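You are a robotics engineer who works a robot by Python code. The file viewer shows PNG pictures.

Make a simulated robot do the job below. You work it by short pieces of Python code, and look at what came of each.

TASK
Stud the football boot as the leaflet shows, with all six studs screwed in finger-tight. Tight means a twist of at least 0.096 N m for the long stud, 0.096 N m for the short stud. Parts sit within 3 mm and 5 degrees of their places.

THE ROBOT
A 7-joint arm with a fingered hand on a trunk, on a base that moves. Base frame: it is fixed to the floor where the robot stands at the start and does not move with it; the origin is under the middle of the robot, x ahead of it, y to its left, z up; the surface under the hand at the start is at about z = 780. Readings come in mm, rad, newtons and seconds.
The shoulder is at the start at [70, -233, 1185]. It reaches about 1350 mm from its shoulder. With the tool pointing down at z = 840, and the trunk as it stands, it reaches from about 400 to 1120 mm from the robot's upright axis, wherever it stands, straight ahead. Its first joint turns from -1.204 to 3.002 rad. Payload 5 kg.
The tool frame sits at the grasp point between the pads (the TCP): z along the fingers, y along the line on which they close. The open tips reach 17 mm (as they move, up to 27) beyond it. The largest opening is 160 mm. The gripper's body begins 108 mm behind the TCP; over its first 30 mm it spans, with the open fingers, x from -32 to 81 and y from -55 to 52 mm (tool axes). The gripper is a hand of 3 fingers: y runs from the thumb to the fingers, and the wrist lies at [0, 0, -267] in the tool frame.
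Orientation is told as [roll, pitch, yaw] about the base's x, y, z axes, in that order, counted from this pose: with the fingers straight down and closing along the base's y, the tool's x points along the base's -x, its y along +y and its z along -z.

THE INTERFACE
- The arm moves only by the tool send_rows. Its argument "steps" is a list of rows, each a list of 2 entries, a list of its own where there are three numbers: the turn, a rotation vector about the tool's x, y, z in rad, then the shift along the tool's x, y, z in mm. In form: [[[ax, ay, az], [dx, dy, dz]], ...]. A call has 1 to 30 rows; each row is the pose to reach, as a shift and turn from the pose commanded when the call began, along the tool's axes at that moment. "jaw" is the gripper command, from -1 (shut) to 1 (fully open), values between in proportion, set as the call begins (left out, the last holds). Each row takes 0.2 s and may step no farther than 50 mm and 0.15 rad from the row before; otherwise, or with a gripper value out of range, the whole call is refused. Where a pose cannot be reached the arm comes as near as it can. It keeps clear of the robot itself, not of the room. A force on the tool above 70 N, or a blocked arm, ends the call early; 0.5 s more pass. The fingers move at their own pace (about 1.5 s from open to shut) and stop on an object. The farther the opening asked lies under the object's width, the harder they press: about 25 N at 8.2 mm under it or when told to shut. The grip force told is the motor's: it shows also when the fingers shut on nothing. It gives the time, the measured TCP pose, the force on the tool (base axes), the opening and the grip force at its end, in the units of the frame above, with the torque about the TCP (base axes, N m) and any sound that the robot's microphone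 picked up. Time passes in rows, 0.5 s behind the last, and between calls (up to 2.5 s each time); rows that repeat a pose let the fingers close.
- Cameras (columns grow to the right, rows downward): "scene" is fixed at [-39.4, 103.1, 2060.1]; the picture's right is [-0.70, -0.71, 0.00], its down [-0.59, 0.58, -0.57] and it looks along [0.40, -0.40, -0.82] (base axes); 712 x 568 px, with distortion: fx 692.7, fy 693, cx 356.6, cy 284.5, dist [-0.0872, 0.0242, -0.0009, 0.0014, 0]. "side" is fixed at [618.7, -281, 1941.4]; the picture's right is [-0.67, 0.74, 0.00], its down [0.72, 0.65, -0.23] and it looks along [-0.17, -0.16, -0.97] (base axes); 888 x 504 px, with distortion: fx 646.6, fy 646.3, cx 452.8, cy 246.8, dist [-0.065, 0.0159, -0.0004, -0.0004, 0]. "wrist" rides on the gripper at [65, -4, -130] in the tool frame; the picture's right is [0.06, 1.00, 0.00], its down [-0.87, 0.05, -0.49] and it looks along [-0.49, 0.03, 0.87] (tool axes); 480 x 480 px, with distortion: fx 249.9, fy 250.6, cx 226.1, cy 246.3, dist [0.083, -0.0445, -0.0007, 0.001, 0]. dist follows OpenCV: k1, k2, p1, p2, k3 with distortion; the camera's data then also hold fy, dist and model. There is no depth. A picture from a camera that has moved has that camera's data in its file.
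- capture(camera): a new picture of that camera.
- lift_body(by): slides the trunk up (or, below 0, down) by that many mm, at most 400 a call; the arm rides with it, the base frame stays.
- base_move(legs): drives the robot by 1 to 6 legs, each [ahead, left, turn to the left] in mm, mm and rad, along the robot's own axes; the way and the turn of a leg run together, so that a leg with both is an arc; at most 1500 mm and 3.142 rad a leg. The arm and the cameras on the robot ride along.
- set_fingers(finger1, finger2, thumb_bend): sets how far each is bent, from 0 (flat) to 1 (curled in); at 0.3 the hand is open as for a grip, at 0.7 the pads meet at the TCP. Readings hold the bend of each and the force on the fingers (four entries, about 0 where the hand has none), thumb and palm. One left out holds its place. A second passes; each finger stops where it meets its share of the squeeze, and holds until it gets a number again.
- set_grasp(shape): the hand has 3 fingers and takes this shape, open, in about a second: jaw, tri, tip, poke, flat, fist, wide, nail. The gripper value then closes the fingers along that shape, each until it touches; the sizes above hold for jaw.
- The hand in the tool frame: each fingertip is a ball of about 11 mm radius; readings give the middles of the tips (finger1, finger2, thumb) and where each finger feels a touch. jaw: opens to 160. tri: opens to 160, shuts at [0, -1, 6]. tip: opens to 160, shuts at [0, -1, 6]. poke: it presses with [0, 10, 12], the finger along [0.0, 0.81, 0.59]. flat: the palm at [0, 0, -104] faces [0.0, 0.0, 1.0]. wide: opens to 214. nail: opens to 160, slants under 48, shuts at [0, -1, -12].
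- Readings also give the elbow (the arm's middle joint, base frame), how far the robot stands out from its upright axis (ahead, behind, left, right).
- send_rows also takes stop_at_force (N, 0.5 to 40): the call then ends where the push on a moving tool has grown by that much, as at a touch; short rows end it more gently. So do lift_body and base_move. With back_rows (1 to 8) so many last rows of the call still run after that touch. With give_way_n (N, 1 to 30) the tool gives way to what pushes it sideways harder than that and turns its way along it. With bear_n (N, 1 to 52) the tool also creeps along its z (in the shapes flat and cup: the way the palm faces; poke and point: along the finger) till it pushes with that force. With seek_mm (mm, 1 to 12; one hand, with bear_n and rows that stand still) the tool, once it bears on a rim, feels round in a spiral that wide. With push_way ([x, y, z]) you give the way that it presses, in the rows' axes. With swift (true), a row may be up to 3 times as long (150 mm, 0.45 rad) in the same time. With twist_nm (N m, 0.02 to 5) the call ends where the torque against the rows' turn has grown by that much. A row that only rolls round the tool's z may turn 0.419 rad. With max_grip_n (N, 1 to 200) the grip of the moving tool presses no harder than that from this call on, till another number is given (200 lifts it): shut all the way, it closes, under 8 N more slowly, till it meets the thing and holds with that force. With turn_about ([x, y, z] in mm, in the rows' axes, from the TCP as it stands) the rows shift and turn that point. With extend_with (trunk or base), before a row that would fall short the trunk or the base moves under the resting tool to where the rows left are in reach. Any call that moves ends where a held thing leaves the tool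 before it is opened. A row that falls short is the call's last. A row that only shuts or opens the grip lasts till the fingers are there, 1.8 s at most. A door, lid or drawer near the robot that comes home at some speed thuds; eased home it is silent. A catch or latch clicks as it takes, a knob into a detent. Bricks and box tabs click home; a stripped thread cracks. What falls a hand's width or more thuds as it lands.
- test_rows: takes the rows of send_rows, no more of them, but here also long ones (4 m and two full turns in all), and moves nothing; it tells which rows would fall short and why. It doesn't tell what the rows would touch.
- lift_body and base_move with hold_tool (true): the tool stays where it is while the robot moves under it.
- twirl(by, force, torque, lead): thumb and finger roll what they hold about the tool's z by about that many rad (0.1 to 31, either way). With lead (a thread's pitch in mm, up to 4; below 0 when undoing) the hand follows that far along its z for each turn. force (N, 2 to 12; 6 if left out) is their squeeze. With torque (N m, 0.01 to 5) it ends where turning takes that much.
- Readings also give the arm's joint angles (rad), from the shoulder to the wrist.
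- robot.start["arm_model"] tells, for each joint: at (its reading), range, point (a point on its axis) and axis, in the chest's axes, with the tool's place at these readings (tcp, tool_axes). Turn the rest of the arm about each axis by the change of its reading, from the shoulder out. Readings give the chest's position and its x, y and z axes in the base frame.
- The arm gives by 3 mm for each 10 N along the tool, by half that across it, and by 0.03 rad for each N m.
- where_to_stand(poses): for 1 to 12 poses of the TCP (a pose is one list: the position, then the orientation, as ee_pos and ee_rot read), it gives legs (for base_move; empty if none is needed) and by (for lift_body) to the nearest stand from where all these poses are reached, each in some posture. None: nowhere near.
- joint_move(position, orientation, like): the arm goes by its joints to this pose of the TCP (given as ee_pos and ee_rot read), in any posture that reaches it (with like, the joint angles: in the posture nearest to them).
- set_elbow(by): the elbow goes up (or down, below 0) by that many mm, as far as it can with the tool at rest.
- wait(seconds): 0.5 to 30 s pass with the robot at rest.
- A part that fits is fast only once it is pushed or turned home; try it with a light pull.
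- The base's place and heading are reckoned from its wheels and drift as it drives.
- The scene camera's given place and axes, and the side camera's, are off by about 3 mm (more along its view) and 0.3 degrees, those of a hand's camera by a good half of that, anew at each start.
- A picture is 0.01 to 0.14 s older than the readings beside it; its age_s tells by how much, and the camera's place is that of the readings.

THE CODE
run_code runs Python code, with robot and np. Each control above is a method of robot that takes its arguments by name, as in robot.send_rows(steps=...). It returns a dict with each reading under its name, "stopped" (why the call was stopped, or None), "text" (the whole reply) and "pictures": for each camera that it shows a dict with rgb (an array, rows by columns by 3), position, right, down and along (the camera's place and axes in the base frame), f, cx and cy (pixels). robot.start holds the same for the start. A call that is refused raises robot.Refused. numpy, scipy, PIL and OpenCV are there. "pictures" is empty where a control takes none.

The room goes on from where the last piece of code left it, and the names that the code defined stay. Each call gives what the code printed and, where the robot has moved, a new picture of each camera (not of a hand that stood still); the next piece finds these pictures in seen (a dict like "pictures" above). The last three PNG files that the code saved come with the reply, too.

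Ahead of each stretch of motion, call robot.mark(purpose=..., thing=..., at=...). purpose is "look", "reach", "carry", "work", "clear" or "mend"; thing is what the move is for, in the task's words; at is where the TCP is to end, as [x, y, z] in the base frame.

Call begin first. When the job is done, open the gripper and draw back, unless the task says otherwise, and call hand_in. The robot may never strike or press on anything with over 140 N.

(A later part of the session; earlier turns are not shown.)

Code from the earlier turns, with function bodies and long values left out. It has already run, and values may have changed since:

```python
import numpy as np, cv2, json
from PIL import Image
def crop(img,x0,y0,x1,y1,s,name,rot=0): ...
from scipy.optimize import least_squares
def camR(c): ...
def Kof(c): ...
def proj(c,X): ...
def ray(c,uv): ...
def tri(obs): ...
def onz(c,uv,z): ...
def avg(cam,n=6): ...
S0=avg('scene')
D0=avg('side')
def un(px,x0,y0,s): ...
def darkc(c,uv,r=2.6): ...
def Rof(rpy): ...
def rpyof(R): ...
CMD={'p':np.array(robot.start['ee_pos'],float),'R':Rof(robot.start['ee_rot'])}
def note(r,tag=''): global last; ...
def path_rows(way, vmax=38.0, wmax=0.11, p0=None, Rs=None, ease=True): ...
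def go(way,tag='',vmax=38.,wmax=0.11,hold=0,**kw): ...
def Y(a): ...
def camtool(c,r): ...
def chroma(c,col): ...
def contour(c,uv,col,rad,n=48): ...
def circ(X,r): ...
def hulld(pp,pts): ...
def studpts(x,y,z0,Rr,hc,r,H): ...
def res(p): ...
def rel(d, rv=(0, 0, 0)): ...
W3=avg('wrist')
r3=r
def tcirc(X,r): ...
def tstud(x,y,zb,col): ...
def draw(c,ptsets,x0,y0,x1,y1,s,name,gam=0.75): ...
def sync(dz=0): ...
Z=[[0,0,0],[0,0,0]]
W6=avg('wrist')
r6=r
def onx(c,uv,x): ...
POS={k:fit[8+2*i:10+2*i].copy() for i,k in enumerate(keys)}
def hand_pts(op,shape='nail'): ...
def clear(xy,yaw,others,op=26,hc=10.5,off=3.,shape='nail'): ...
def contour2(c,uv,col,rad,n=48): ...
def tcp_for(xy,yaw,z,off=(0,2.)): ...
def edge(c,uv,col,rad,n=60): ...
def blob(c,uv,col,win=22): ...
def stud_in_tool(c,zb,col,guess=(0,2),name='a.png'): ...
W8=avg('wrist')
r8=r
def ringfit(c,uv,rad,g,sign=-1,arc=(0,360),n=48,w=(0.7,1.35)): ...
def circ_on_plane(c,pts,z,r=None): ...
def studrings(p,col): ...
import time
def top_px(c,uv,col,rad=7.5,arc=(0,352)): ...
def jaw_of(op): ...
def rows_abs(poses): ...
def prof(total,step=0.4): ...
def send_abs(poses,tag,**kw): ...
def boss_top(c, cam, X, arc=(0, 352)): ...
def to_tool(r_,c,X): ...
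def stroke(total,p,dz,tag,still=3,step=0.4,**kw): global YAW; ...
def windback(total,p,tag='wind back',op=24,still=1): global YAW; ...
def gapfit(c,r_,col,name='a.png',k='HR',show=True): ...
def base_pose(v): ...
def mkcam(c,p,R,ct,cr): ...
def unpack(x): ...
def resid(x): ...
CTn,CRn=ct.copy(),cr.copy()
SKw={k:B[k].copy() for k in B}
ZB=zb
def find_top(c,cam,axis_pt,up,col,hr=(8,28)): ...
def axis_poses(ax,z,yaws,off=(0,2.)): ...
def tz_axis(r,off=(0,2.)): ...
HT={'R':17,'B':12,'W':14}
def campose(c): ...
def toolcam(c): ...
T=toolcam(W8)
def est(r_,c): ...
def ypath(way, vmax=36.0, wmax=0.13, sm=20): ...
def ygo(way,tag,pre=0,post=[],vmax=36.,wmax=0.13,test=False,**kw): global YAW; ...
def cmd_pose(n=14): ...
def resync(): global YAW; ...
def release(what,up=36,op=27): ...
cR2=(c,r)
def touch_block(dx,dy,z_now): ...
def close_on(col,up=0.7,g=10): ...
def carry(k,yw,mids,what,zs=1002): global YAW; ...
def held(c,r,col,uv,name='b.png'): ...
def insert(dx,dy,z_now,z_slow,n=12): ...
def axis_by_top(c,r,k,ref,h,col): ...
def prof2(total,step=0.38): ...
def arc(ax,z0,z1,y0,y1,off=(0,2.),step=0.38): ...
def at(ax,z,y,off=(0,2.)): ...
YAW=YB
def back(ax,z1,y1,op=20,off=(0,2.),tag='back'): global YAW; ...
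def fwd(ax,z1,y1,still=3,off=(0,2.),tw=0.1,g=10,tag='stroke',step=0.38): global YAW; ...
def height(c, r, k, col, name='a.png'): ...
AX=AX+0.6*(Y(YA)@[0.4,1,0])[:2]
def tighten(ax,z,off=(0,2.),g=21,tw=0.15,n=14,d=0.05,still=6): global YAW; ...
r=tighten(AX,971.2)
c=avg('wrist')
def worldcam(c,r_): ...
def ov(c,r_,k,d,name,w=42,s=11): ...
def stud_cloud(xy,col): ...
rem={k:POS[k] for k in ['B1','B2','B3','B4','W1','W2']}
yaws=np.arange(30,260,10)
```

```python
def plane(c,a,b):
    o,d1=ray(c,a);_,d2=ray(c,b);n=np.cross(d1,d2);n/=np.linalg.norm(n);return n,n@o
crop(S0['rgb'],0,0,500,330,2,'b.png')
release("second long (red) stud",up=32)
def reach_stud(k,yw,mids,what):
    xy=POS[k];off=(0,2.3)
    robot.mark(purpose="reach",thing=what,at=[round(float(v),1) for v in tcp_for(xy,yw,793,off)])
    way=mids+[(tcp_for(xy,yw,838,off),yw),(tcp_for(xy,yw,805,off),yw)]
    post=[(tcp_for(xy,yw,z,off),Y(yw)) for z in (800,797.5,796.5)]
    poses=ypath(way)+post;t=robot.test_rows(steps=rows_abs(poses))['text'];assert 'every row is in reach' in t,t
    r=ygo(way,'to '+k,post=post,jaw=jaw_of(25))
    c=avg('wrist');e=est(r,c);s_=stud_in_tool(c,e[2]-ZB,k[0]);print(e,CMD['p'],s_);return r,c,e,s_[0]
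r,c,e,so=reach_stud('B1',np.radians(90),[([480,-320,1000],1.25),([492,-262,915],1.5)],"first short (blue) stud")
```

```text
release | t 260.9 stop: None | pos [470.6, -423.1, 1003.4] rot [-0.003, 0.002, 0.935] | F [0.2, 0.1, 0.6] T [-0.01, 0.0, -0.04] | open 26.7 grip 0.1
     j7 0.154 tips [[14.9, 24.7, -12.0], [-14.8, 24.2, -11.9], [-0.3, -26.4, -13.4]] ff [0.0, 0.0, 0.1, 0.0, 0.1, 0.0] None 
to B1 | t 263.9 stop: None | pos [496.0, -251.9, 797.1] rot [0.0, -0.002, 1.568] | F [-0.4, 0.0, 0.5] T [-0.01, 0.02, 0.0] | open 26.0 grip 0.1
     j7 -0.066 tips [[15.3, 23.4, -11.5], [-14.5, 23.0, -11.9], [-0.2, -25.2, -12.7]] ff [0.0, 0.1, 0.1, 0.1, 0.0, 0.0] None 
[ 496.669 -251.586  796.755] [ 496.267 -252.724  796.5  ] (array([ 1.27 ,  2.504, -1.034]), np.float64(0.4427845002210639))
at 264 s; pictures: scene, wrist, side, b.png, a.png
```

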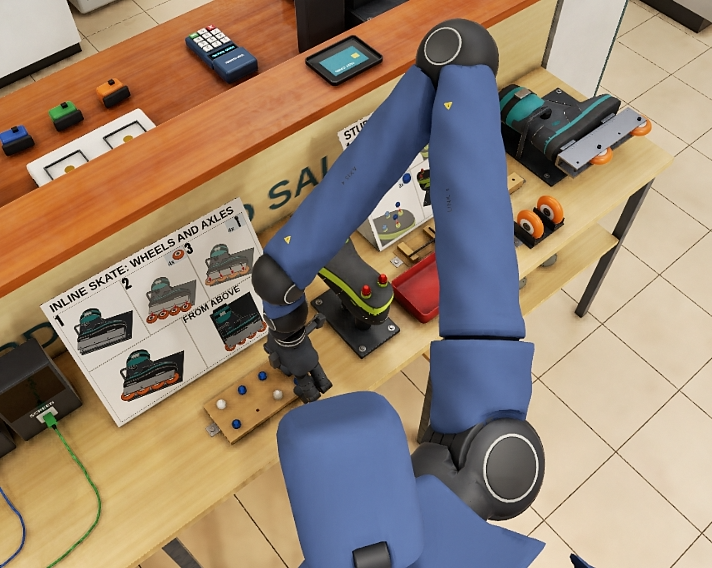

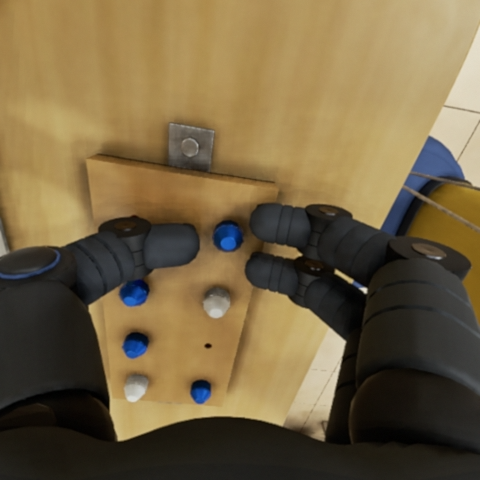

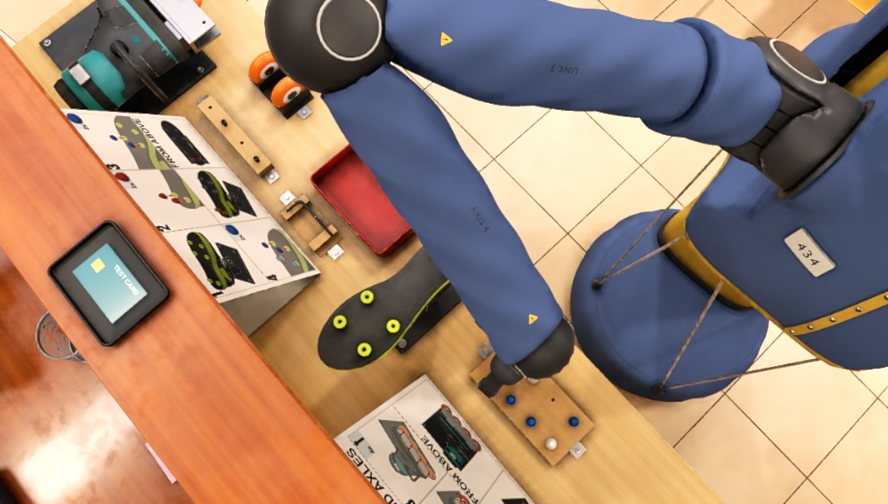

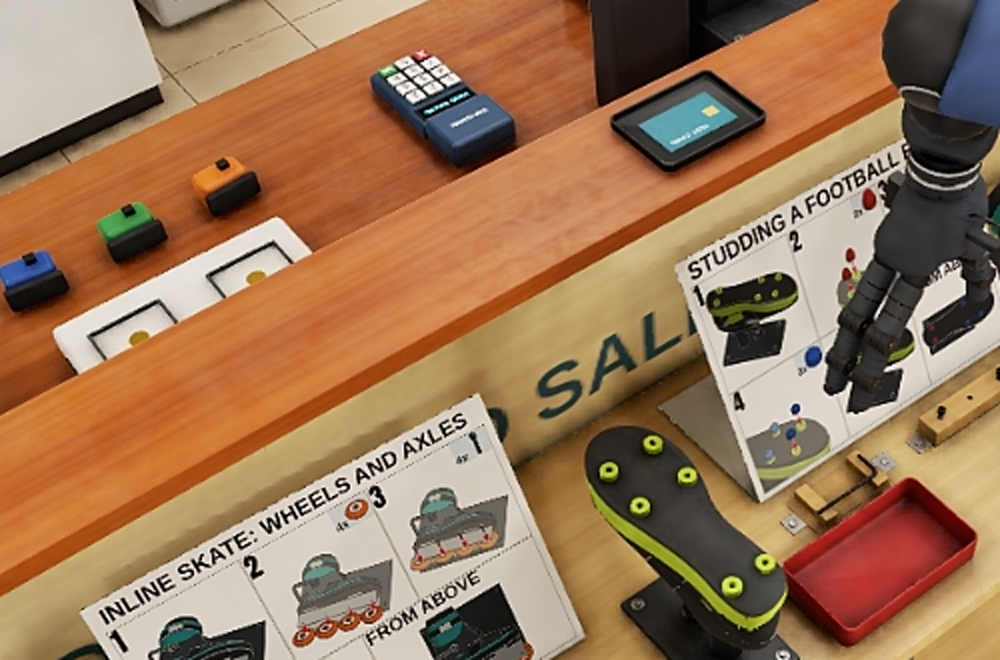

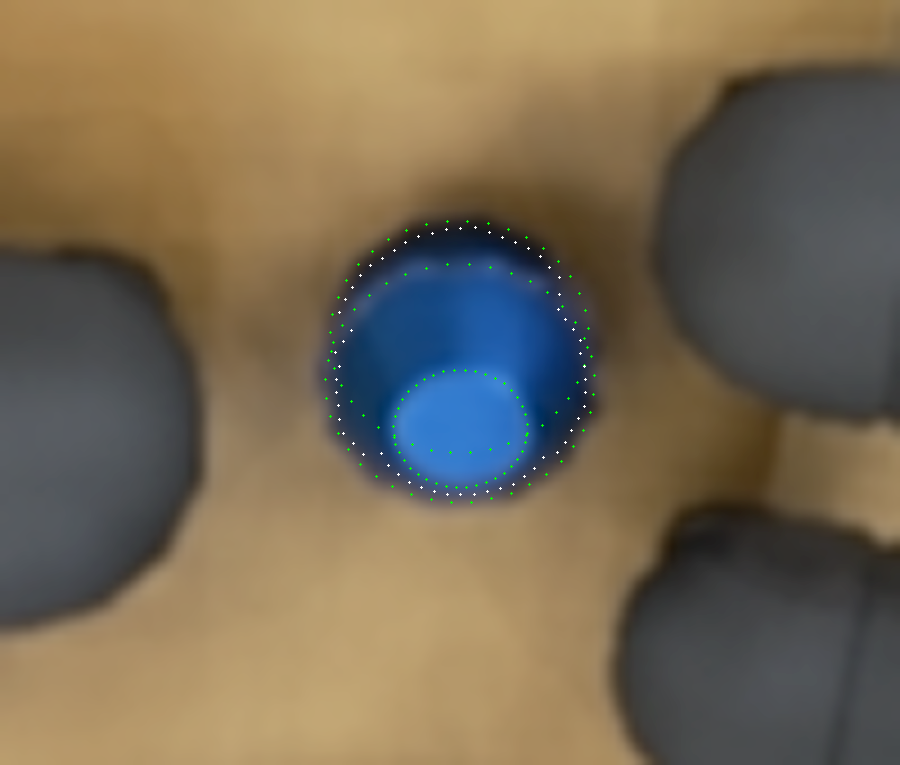

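```python
def touch_block2(dx,dy,z_now,f=2.5):
    first=max(0.6,z_now-794.6)
    rows=[[[0,0,0],[dx*0.7,dy*0.7,first*0.4]]]+[[[0,0,0],[dx,dy,first+0.7*i]] for i in range(9)]
    r=note(robot.send_rows(steps=rows,stop_at_force=f,jaw=jaw_of(14)),'touch');print(r['fingertips'],r['finger forces'],r.get('touch'));return r
r=touch_block2(so[0]-0.15,so[1]-2.3,e[2])
assert r['stopped'] and r['ee_pos'][2]<795
c1=avg('wrist',3)
r=note(robot.send_rows(steps=[Z]*5,jaw=-1,max_grip_n=5),'close');print(r['fingertips'],r['finger forces'],r.get('touch'))
c2=avg('wrist',3)
crop(c1['rgb'],180,190,280,280,9,'a.png');crop(c2['rgb'],180,190,280,280,9,'b.png')
```

```text
touch | t 266.0 stop: stopped in row 8: the force on the tool changed by as much as was asked; the commanded pose now lies on the row's line, as far along as the tool got | pos [495.6, -255.0, 792.8] rot [0.0, -0.002, 1.568] | F [0.0, 0.6, 1.5] T [-0.02, 0.0, -0.01] | open 14.2 grip 0.1
[[14.8, 16.7, -11.6], [-15.5, 17.0, -12.8], [0.1, -19.5, -12.9]] [1.4, 0.4, 0.0, 0.0, 0.1, 0.0] [[15.3, 17.2, -2.3], [-14.6, 17.3, -0.9], None]
close | t 267.1 stop: None | pos [495.4, -255.0, 792.6] rot [0.0, -0.002, 1.568] | F [-0.9, 1.6, 1.5] T [0.01, 0.04, 0.02] | open 6.3 grip 3.8
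[[14.6, 8.8, -12.3], [-14.2, 14.6, -11.8], [-0.3, -16.0, -14.5]] [0.7, 3.0, 0.0, 0.0, 2.5, 0.1] [[5.2, 6.5, -10.2], [-10.2, 7.8, -3.5], [0.0, -7.0, -10.5]]
at 267 s; pictures: scene, wrist, side, a.png, b.png
```

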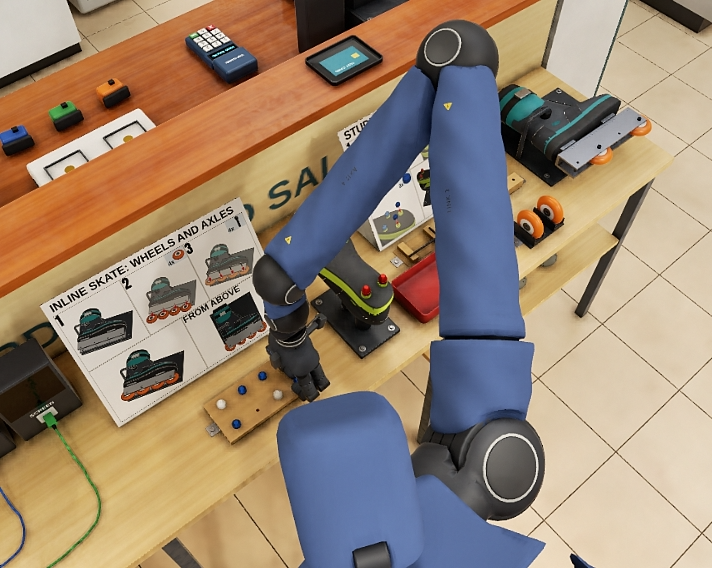

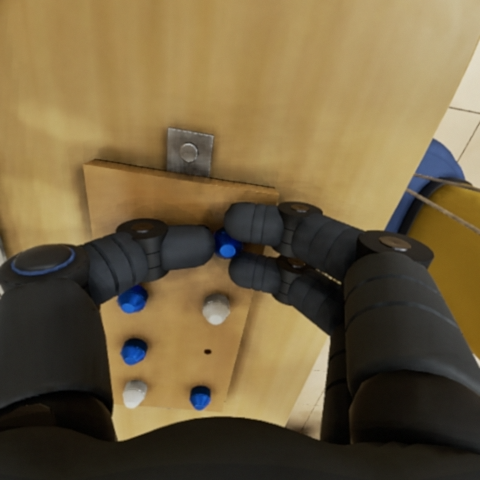

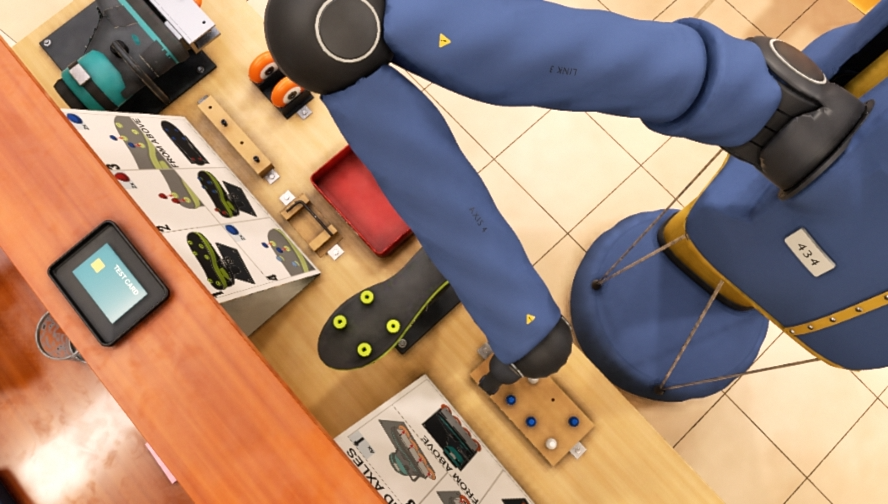

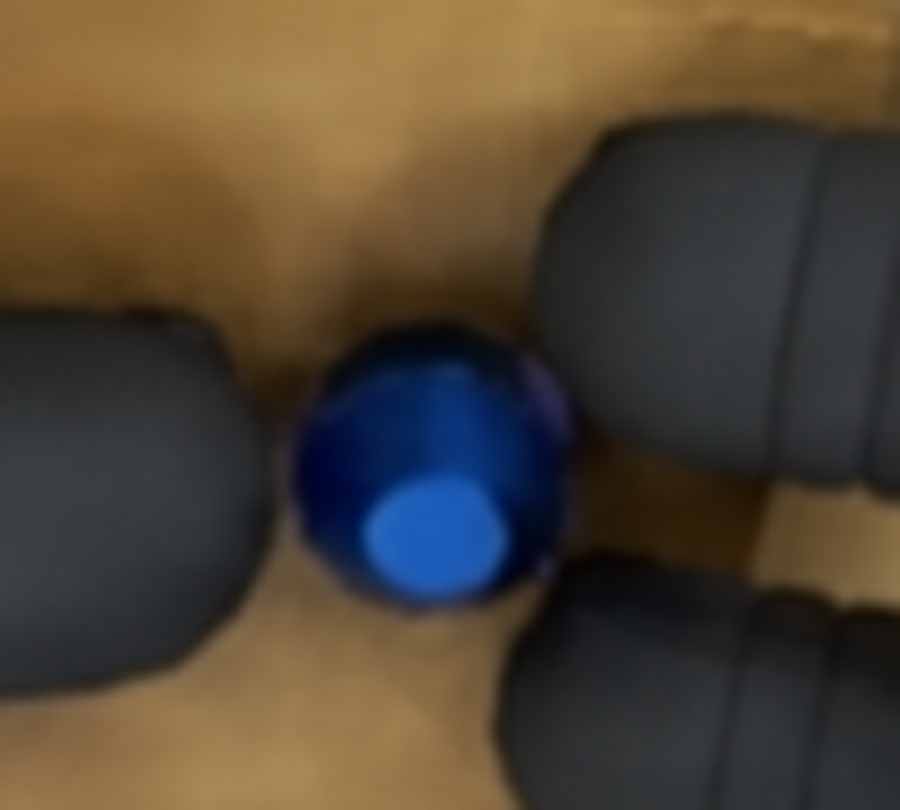

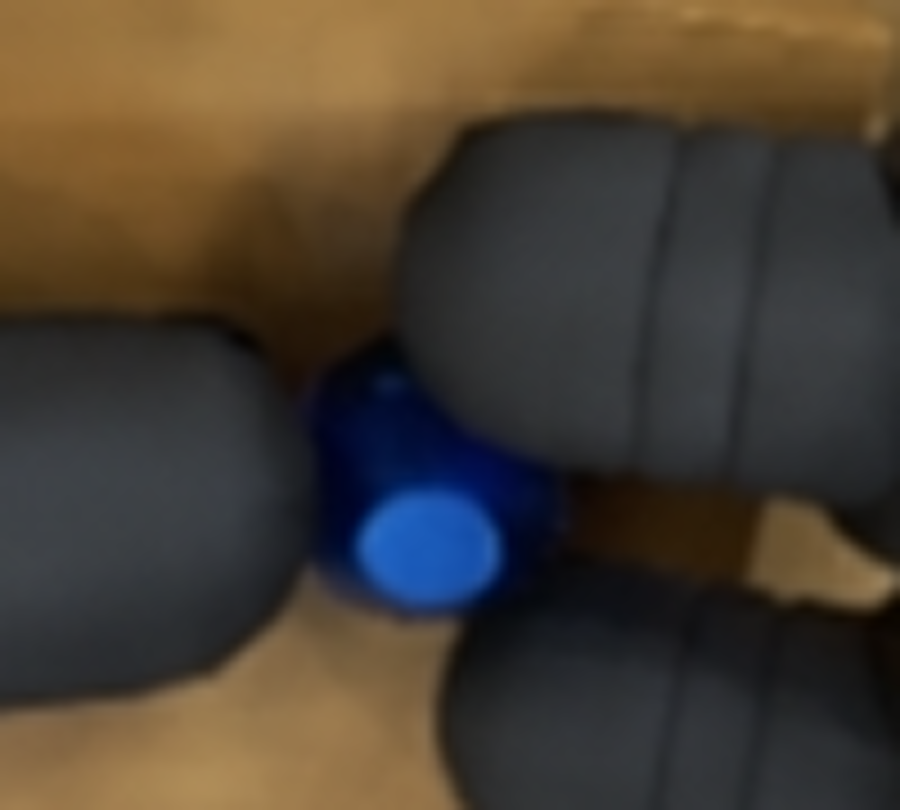

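```python
robot.mark(purpose="carry",thing="first short (blue) stud",at=[round(float(v),1) for v in np.r_[SKw['MR'][:2],976]])
r=note(robot.send_rows(steps=[[[0,0,0],[0,0,-d]] for d in (0.3,1.2,2.6,4.0)]),'lift');print(r['fingertips'],r['finger forces'],r.get('touch'))
c3=avg('wrist',3);time.sleep(1.0);c4=avg('wrist',3)
def topB(c,uv):
    for it in range(2):
        pts=ringfit(c,uv,7.3,c['fl'][...,1],arc=(0,352));uv=pts.mean(0)
    return uv.round(2)
print([topB(c,(227.5,249.5)) for c in (c1,c2,c3,c4)])
crop(c3['rgb'],180,190,280,280,9,'a.png')
```

```text
lift | t 268.4 stop: None | pos [496.9, -254.0, 797.2] rot [0.0, -0.002, 1.568] | F [0.3, -0.1, -0.3] T [-0.01, 0.0, 0.02] | open 5.4 grip 3.5
[[14.8, 8.4, -11.7], [-14.8, 12.5, -12.3], [-0.3, -16.0, -14.5]] [1.2, 1.8, 0.0, 0.0, 1.5, 0.0] [[7.1, 5.5, -7.5], [-9.1, 5.4, -3.4], [-0.1, -5.8, -9.3]]
[array([227.86, 249.13]), array([227.34, 250.18]), array([228.31, 249.16]), array([228.31, 249.16])]
at 268 s; pictures: scene, wrist, side, a.png
```

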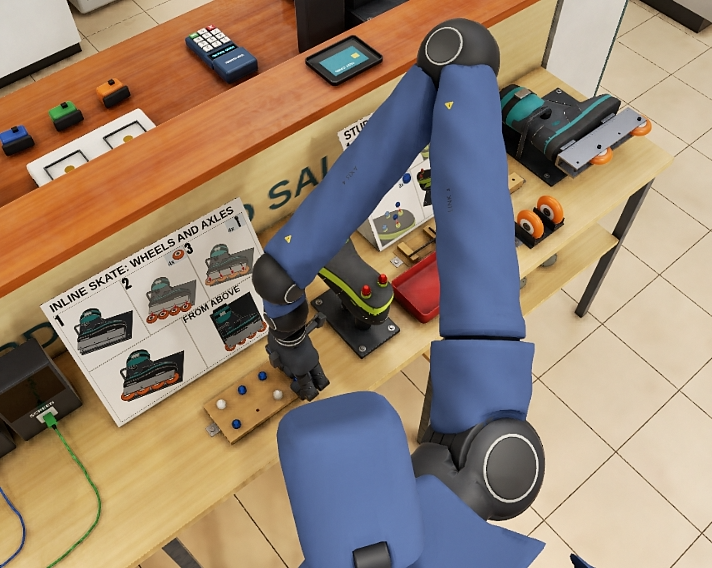

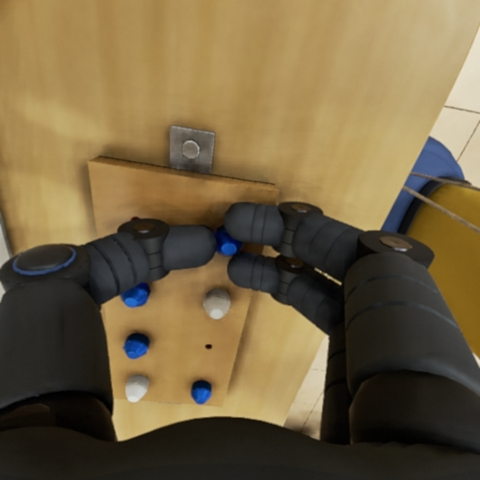

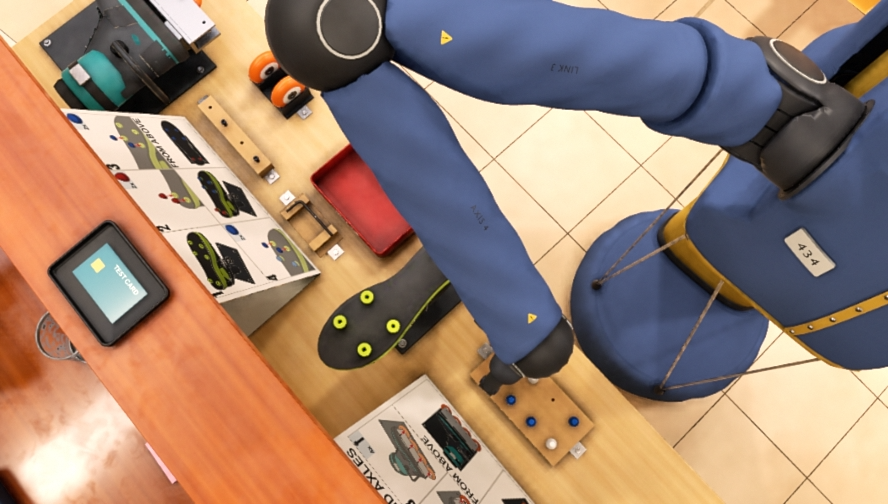

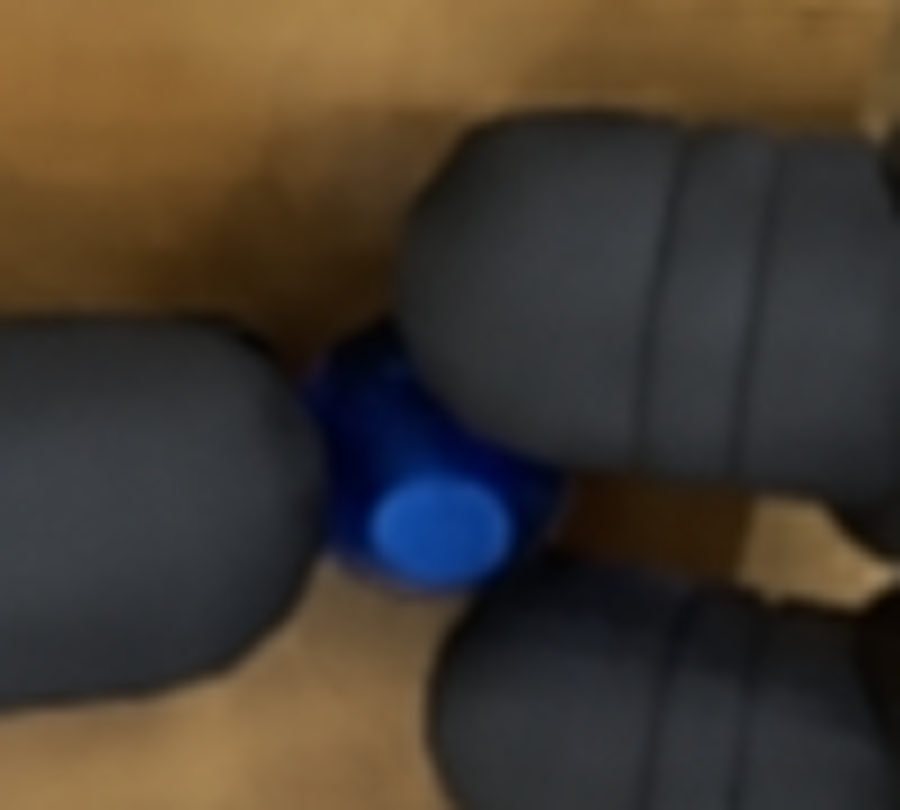

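```python
def carry2(k,yw,mids,zs=1000,off=(-0.8,2.5)):
    global YAW
    resync();p=CMD['p'].copy();tgt=tcp_for(SKw[k],yw,zs,off=off)
    sv=CMD['p'].copy();CMD['p']=p+[0,0,4]
    poses=[(p+[0,0,4],Y(YAW))]+ypath([(p+[0,0,40],YAW)]+mids+[(tgt+[0,0,12],yw),(tgt,yw)],vmax=34,wmax=0.135)
    CMD['p']=sv
    t=robot.test_rows(steps=rows_abs(poses))['text'];print(len(poses),t.split('\n')[0]);assert 'every row is in reach' in t
    r=send_abs(poses,'carry');YAW=yw;return r
r=carry2('MR',np.radians(190),[([500,-270,945],2.1),([540,-365,1022],2.7)])
c=avg('wrist');e=est(r,c);print(e,CMD['p'],topB(c,(228,248.5)))
crop(c['rgb'],160,160,320,300,7,'a.png')
```

```text
commanded [ 496.046 -253.986  796.397] [-0.     0.001  1.571] 0.25 14 measured [496.9, -254.0, 797.2] [0.0, -0.002, 1.568]
18 every row is in reach
carry | t 270.4 stop: stopped in row 8: the held thing left the tool; the commanded pose is now the measured one | pos [501.7, -269.3, 925.9] rot [0.0, -0.005, 2.01] | F [0.4, 0.2, 0.1] T [0.0, -0.03, -0.04] | open 0.0 grip 5.1
     j7 -0.525 tips [[15.4, 4.6, -12.5], [-15.0, 7.2, -13.0], [0.2, -10.0, -14.7]] ff [0.0, 0.0, 0.0, 0.1, 0.1, 0.0] None 
[ 501.276 -268.957  926.158] [ 501.7 -269.3  925.9] [228.52 247.21]
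at 271 s; pictures: scene, wrist, side, a.png
```

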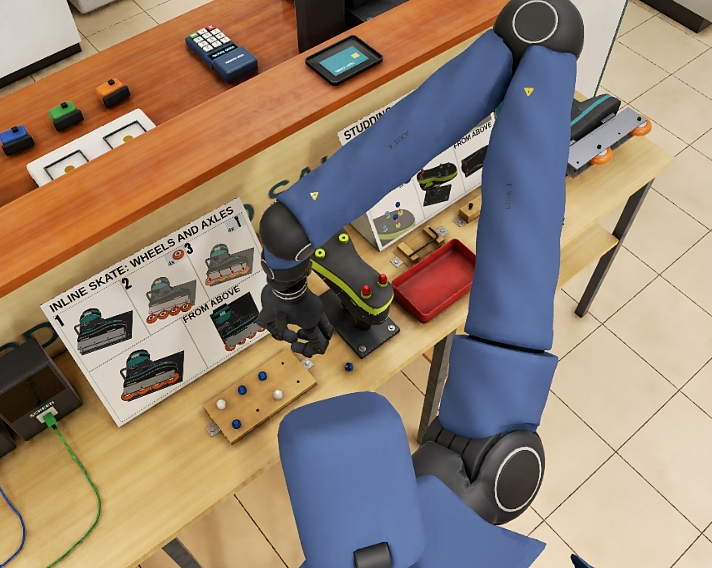

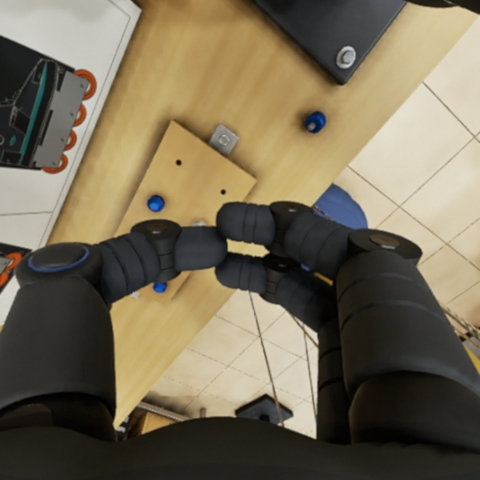

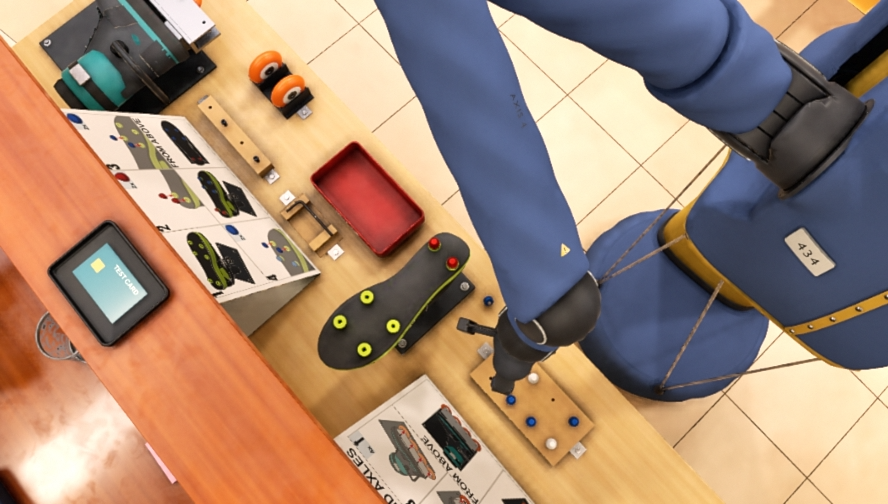

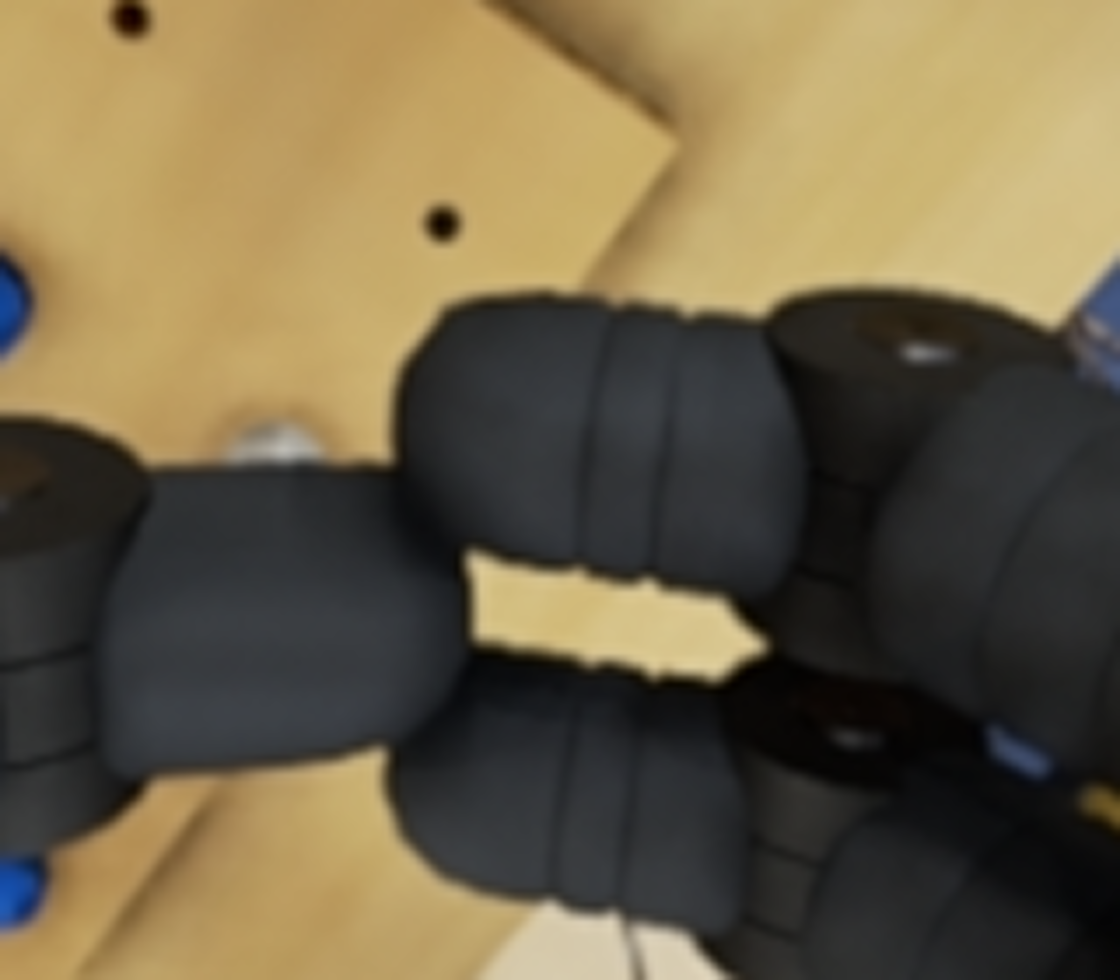

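```python
print(r['text'])
YAW=r['ee_rot'][2]
cD=c;rD=r
Wd=avg('wrist');Sd=avg('scene');Dd=avg('side')
print(blob(cD,(315,122),'B',20),blob(Wd,(315,122),'B',20))
crop(Wd['rgb'],285,92,345,152,15,'a.png');crop(Sd['rgb'],330,350,368,385,24,'b.png');crop(Dd['rgb'],470,283,508,320,24,'c.png')
```

```text
t: 270.4
ee_pos: [501.7, -269.3, 925.9]
ee_rot: [0.0, -0.005, 2.01]
wrist_force: [0.4, 0.2, 0.1]
ft_torque: [0.0, -0.03, -0.04]
opening: 0.0
finger_force: 5.1
shape: nail
bend: [0.76, 0.76, 0.86]
finger forces: [0.0, 0.0, 0.0, 0.1, 0.1, 0.0]
fingertips: [[15.4, 4.6, -12.5], [-15.0, 7.2, -13.0], [0.2, -10.0, -14.7]]
joint angles: [-0.632, 2.382, 0.644, 2.47, -0.97, 0.257, -0.525]
elbow: [342.5, -600.8, 1509.9]
joints allow a turn about the tool's z of: [3.491, -2.443]
trunk travel left (down, up): [-575.0, 365.0]
robot x, y, heading: [2.4, 1.6, -0.001]
stands out: [580.0, 280.0, 280.0, 706.0]
chest position: [4.7, -5.7, 1184.9]
chest axes: [[1.0, -0.0004, -0.0045], [0.0004, 1.0, 0.0039], [0.0045, -0.0039, 1.0]]
stopped in row 8: the held thing left the tool; the commanded pose is now the measured one
(array([316.229, 120.656]), np.float64(8.33015937350939)) (array([316.191, 120.7  ]), np.float64(8.368283871884005))
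at 271 s; pictures: a.png, b.png, c.png
```

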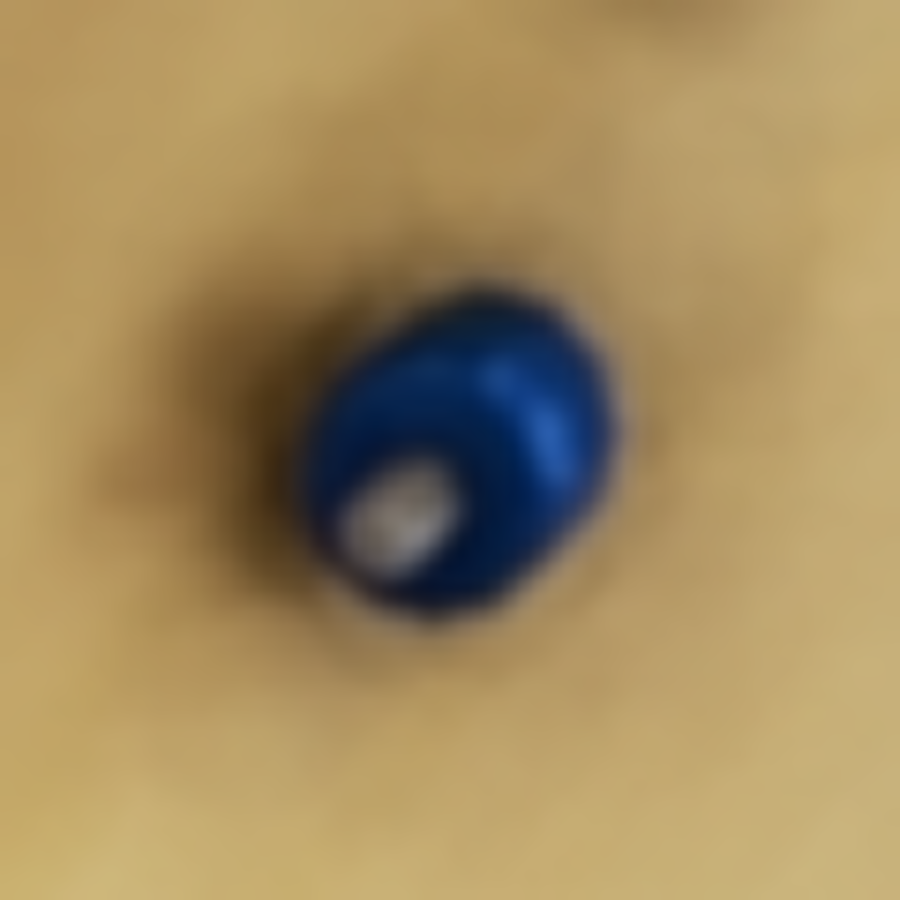

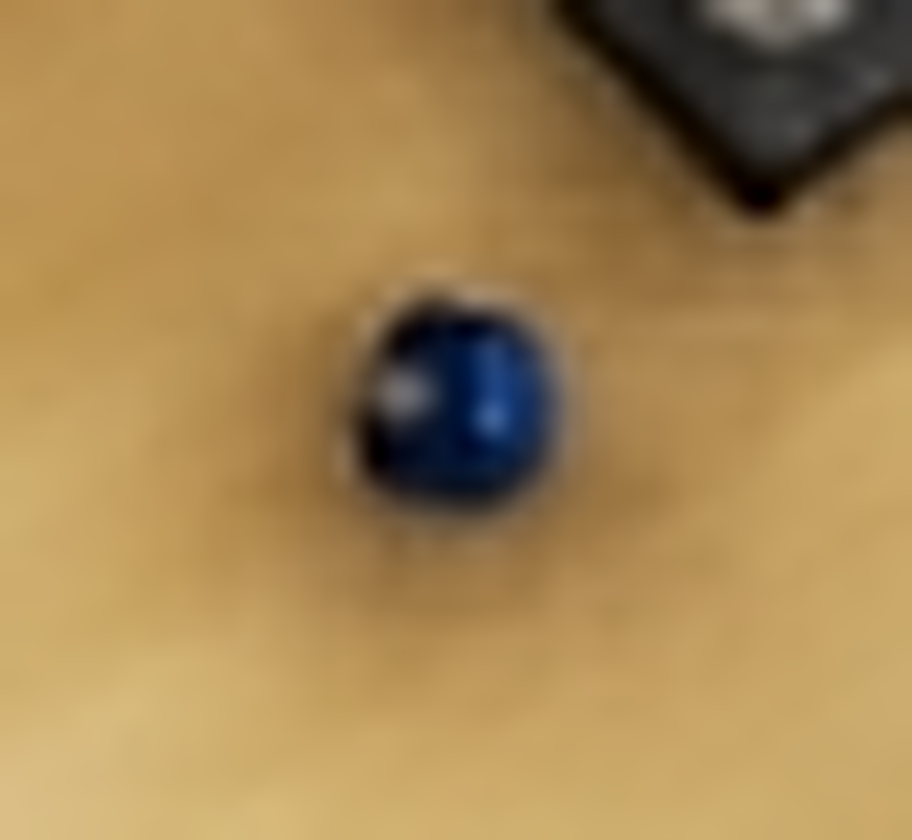

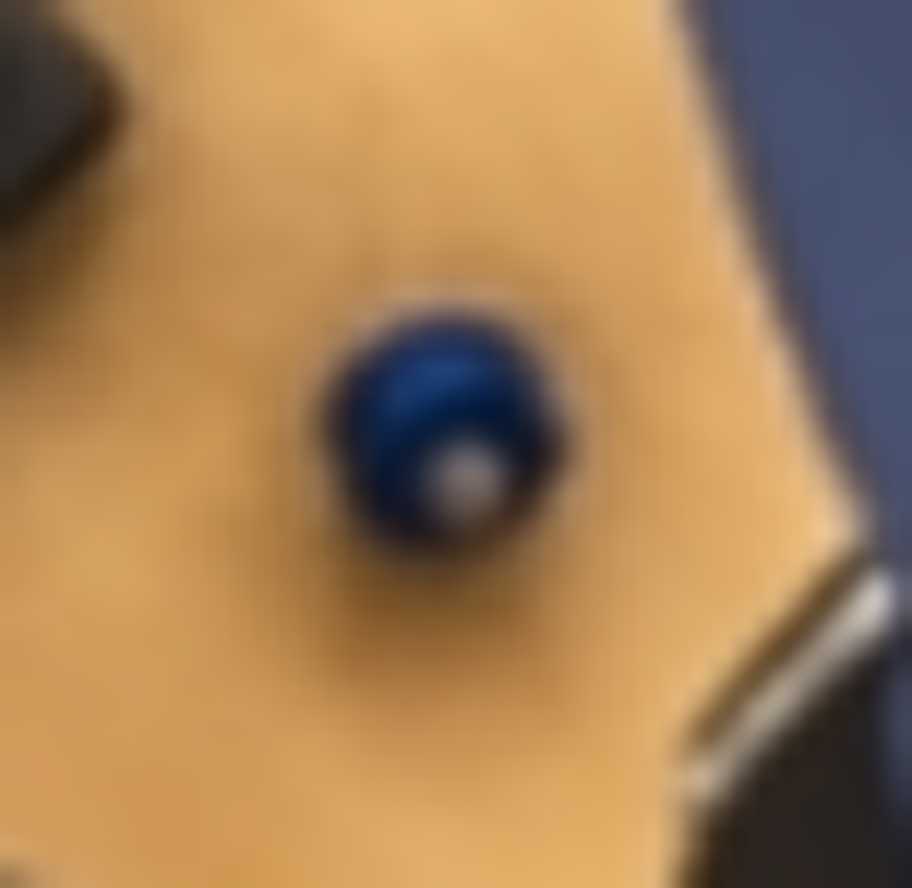

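```python
camD=worldcam(Wd,rD)
tipw=un((400,522),285,92,15);tips=un((403,395),330,350,24);tipd=un((465,478),470,283,24)
cw=un((460,452),285,92,15);cs=un((455,408),330,350,24);cd=un((443,432),470,283,24)
print('tip',tri([(camD,tipw),(Sd,tips),(Dd,tipd)]),'body',tri([(camD,cw),(Sd,cs),(Dd,cd)]))
print('body on z 788.5',onz(camD,cw,788.5),'tip on 794.4',onz(camD,tipw,794.4))
print('table edge',[onz(camD,p,780).round(0) for p in [(423,80),(352,163),(160,382)]])
print('stand corner',onz(camD,(342,84),786),onz(camD,(252,2),786))
def clear2(xy,yaw,others,op=26,hc=10.6,off=(7.5,0),shape='nail'):
    R=Y(yaw);hp=hand_pts(op,shape);Pp=(hp[:,:3]-[off[0],off[1],0])@R.T+[xy[0],xy[1],hc]
    C=np.concatenate([stud_cloud(*o) for o in others])
    return (np.linalg.norm(Pp[:,None]-C[None],axis=2)-hp[:,3:4]).min()
rem={k:POS[k] for k in ['B2','B3','B4','W1','W2']}
yaws=np.arange(30,260,10)
print('   ',' '.join('%4d'%y for y in yaws))
for k in ['B2','B3','B4']:
    xy=rem.pop(k);print(k,' ',' '.join('%4.0f'%clear2(xy,np.radians(y),[(v,n[0]) for n,v in rem.items()]) for y in yaws))
```

```text
tip (array([ 450.341, -347.986,  793.321]), [np.float64(1.7596381620606365), np.float64(0.5160233313278911), np.float64(1.9519292247246718)]) body (array([ 448.134, -352.332,  788.407]), [np.float64(1.6515189777793702), np.float64(0.45293724042820194), np.float64(2.019876760230778)])
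body on z 788.5 [ 449.851 -352.643  788.5  ] tip on 794.4 [ 452.46  -347.442  794.4  ]
table edge [array([ 384., -424.,  780.]), array([ 389., -341.,  780.]), array([425., 110., 780.])]
stand corner [ 447.366 -386.693  786.   ] [ 544.836 -393.762  786.   ]
      30   40   50   60   70   80   90  100  110  120  130  140  150  160  170  180  190  200  210  220  230  240  250
B2     -6   -3    1    1   -5   -6   -0   -4   -8   -5   -1    3   -2   -7   -7   -2    4   10   16   11    5   -1   -7
B3     -8   -3    1    4    6    9   15   16   11    9    8    3   -3   -9   -9   -3    4   10    7    8   12   19   26
B4     16   11    5   -1   -7   -8   -2    5   12   19   25   31   36   31   30   31   26   22   18   13    7    1   -5
at 271 s; pictures: none, as the robot has not moved
```

```python
def gcrop(c,x0,y0,x1,y1,s,name,g=0.5):
    im=cv2.resize(c['fl'][y0:y1,x0:x1],None,fx=s,fy=s,interpolation=cv2.INTER_CUBIC);Image.fromarray(np.clip(255*(np.clip(im,0,255)/255.)**g,0,255).astype(np.uint8)).save(name)
def box(y,x0,x1,z): return np.array([[x,y,z] for x in np.linspace(x0,x1,15)])
ft=np.array(r6['fingertips'])
draw(W6,[(proj(T,box(-26.4+8.6,-8,8,-2.5)),(0,255,0)),(proj(T,box(24.3-7,8,22,-1.5)),(0,255,0)),(proj(T,box(24.3-7,-22,-8,-1.5)),(0,255,0))],160,190,300,300,8,'a.png',gam=0.45)
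gcrop(W6,160,190,300,300,8,'b.png',0.45)
```

```text
at 271 s; pictures: a.png, b.png
```

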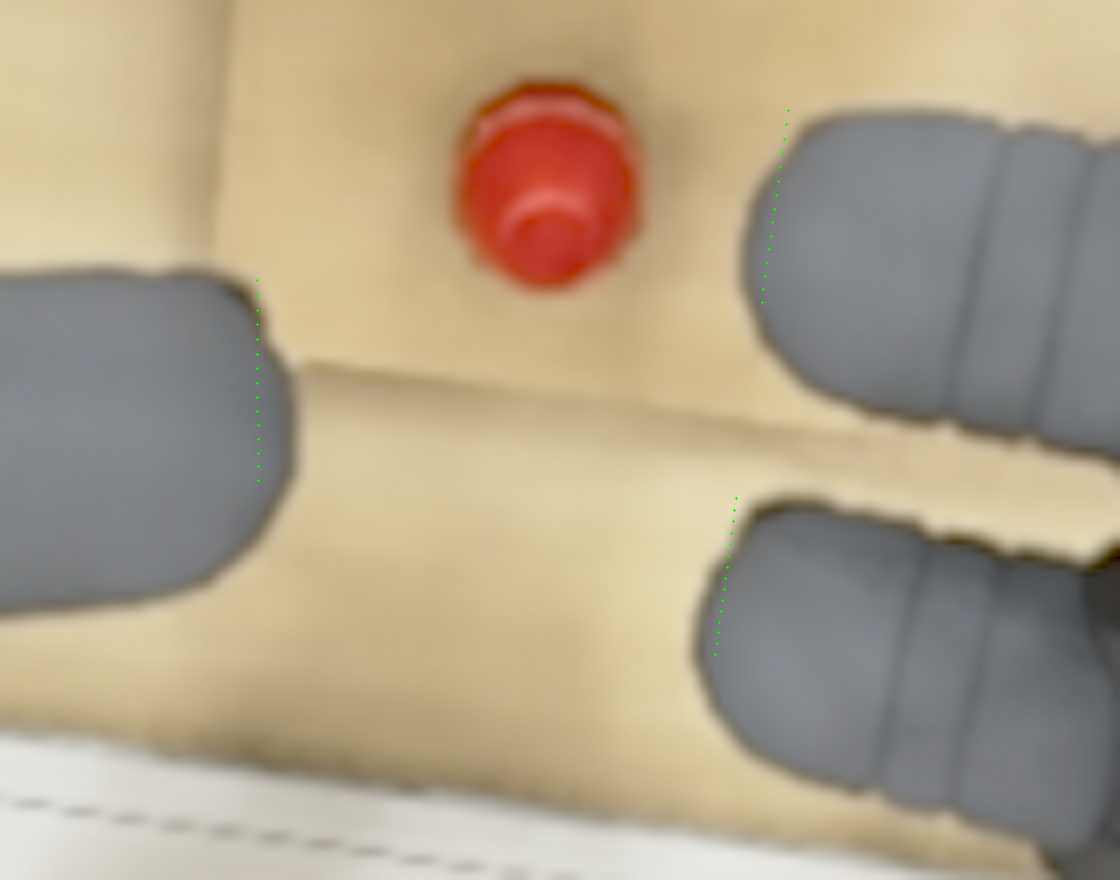

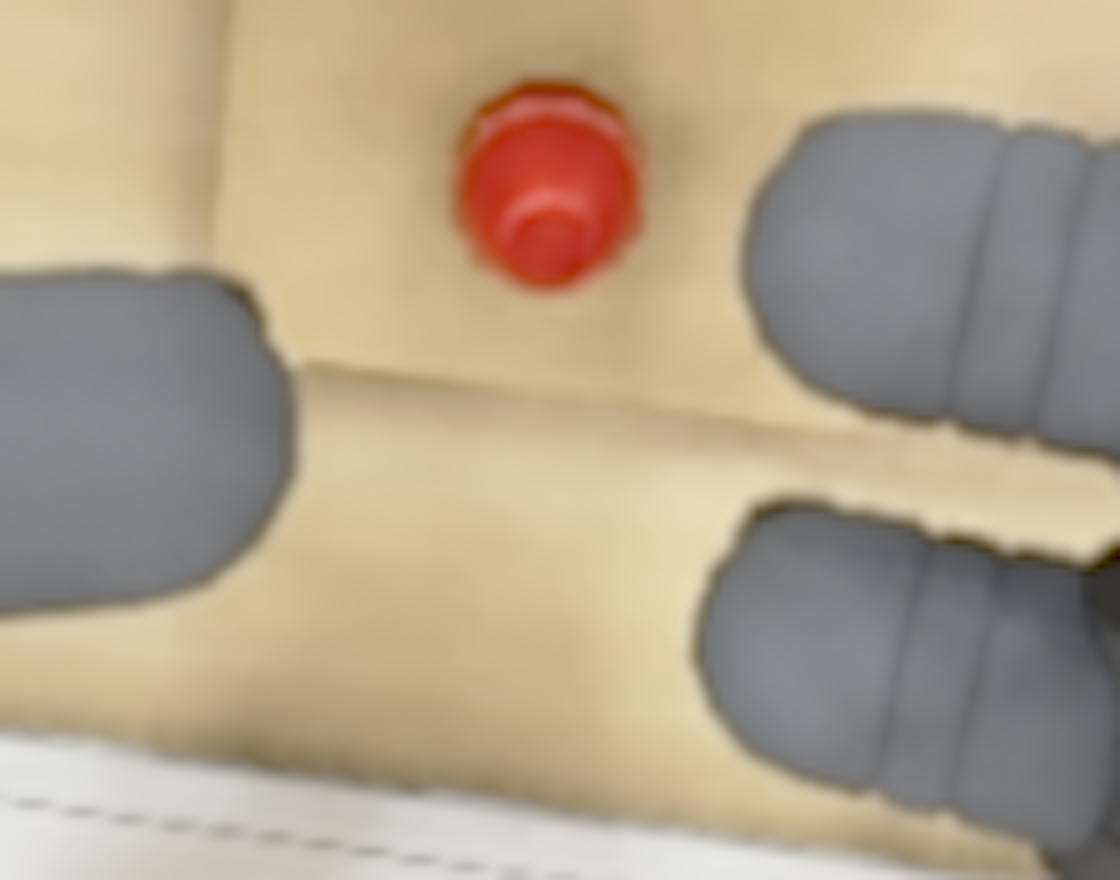

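```python
OFFN=(8.,0.)
def reach_stud(k,yw,mids,what,off=OFFN):
    xy=POS[k]
    robot.mark(purpose="reach",thing=what,at=[round(float(v),1) for v in tcp_for(xy,yw,793.5,off)])
    way=mids+[(tcp_for(xy,yw,832,off),yw),(tcp_for(xy,yw,805,off),yw)]
    post=[(tcp_for(xy,yw,z,off),Y(yw)) for z in (800,797.5,796.5)]
    poses=ypath(way)+post;t=robot.test_rows(steps=rows_abs(poses))['text'];assert 'every row is in reach' in t,t
    r=ygo(way,'to '+k,post=post,jaw=jaw_of(25))
    c=avg('wrist');e=est(r,c);s_=stud_in_tool(c,e[2]-ZB,k[0],guess=off);print(e,CMD['p'],s_);return r,c,e,s_[0]
resync()
r,c,e,so=reach_stud('B2',np.radians(210),[],"short (blue) stud for the right middle socket")
```

```text
commanded [ 499.692 -268.855  926.094] [ 0.    -0.001  2.007] 0.27 14 measured [501.7, -269.3, 925.9] [0.0, -0.005, 2.01]
to B2 | t 274.9 stop: None | pos [543.9, -213.2, 795.6] rot [-0.003, -0.004, -2.619] | F [0.7, 0.8, 0.1] T [-0.05, -0.05, 0.0] | open 23.6 grip 0.1
     j7 -2.145 tips [[15.3, 22.2, -12.1], [-14.9, 23.0, -12.0], [0.1, -25.0, -12.7]] ff [0.0, 0.0, 0.0, 0.0, 0.1, 0.0] None 
[ 543.209 -212.33   796.096] [ 545.041 -212.478  796.5  ] (array([10.247,  0.855, -0.959]), np.float64(0.43349661181398474))
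at 275 s; pictures: scene, wrist, side, a.png
```

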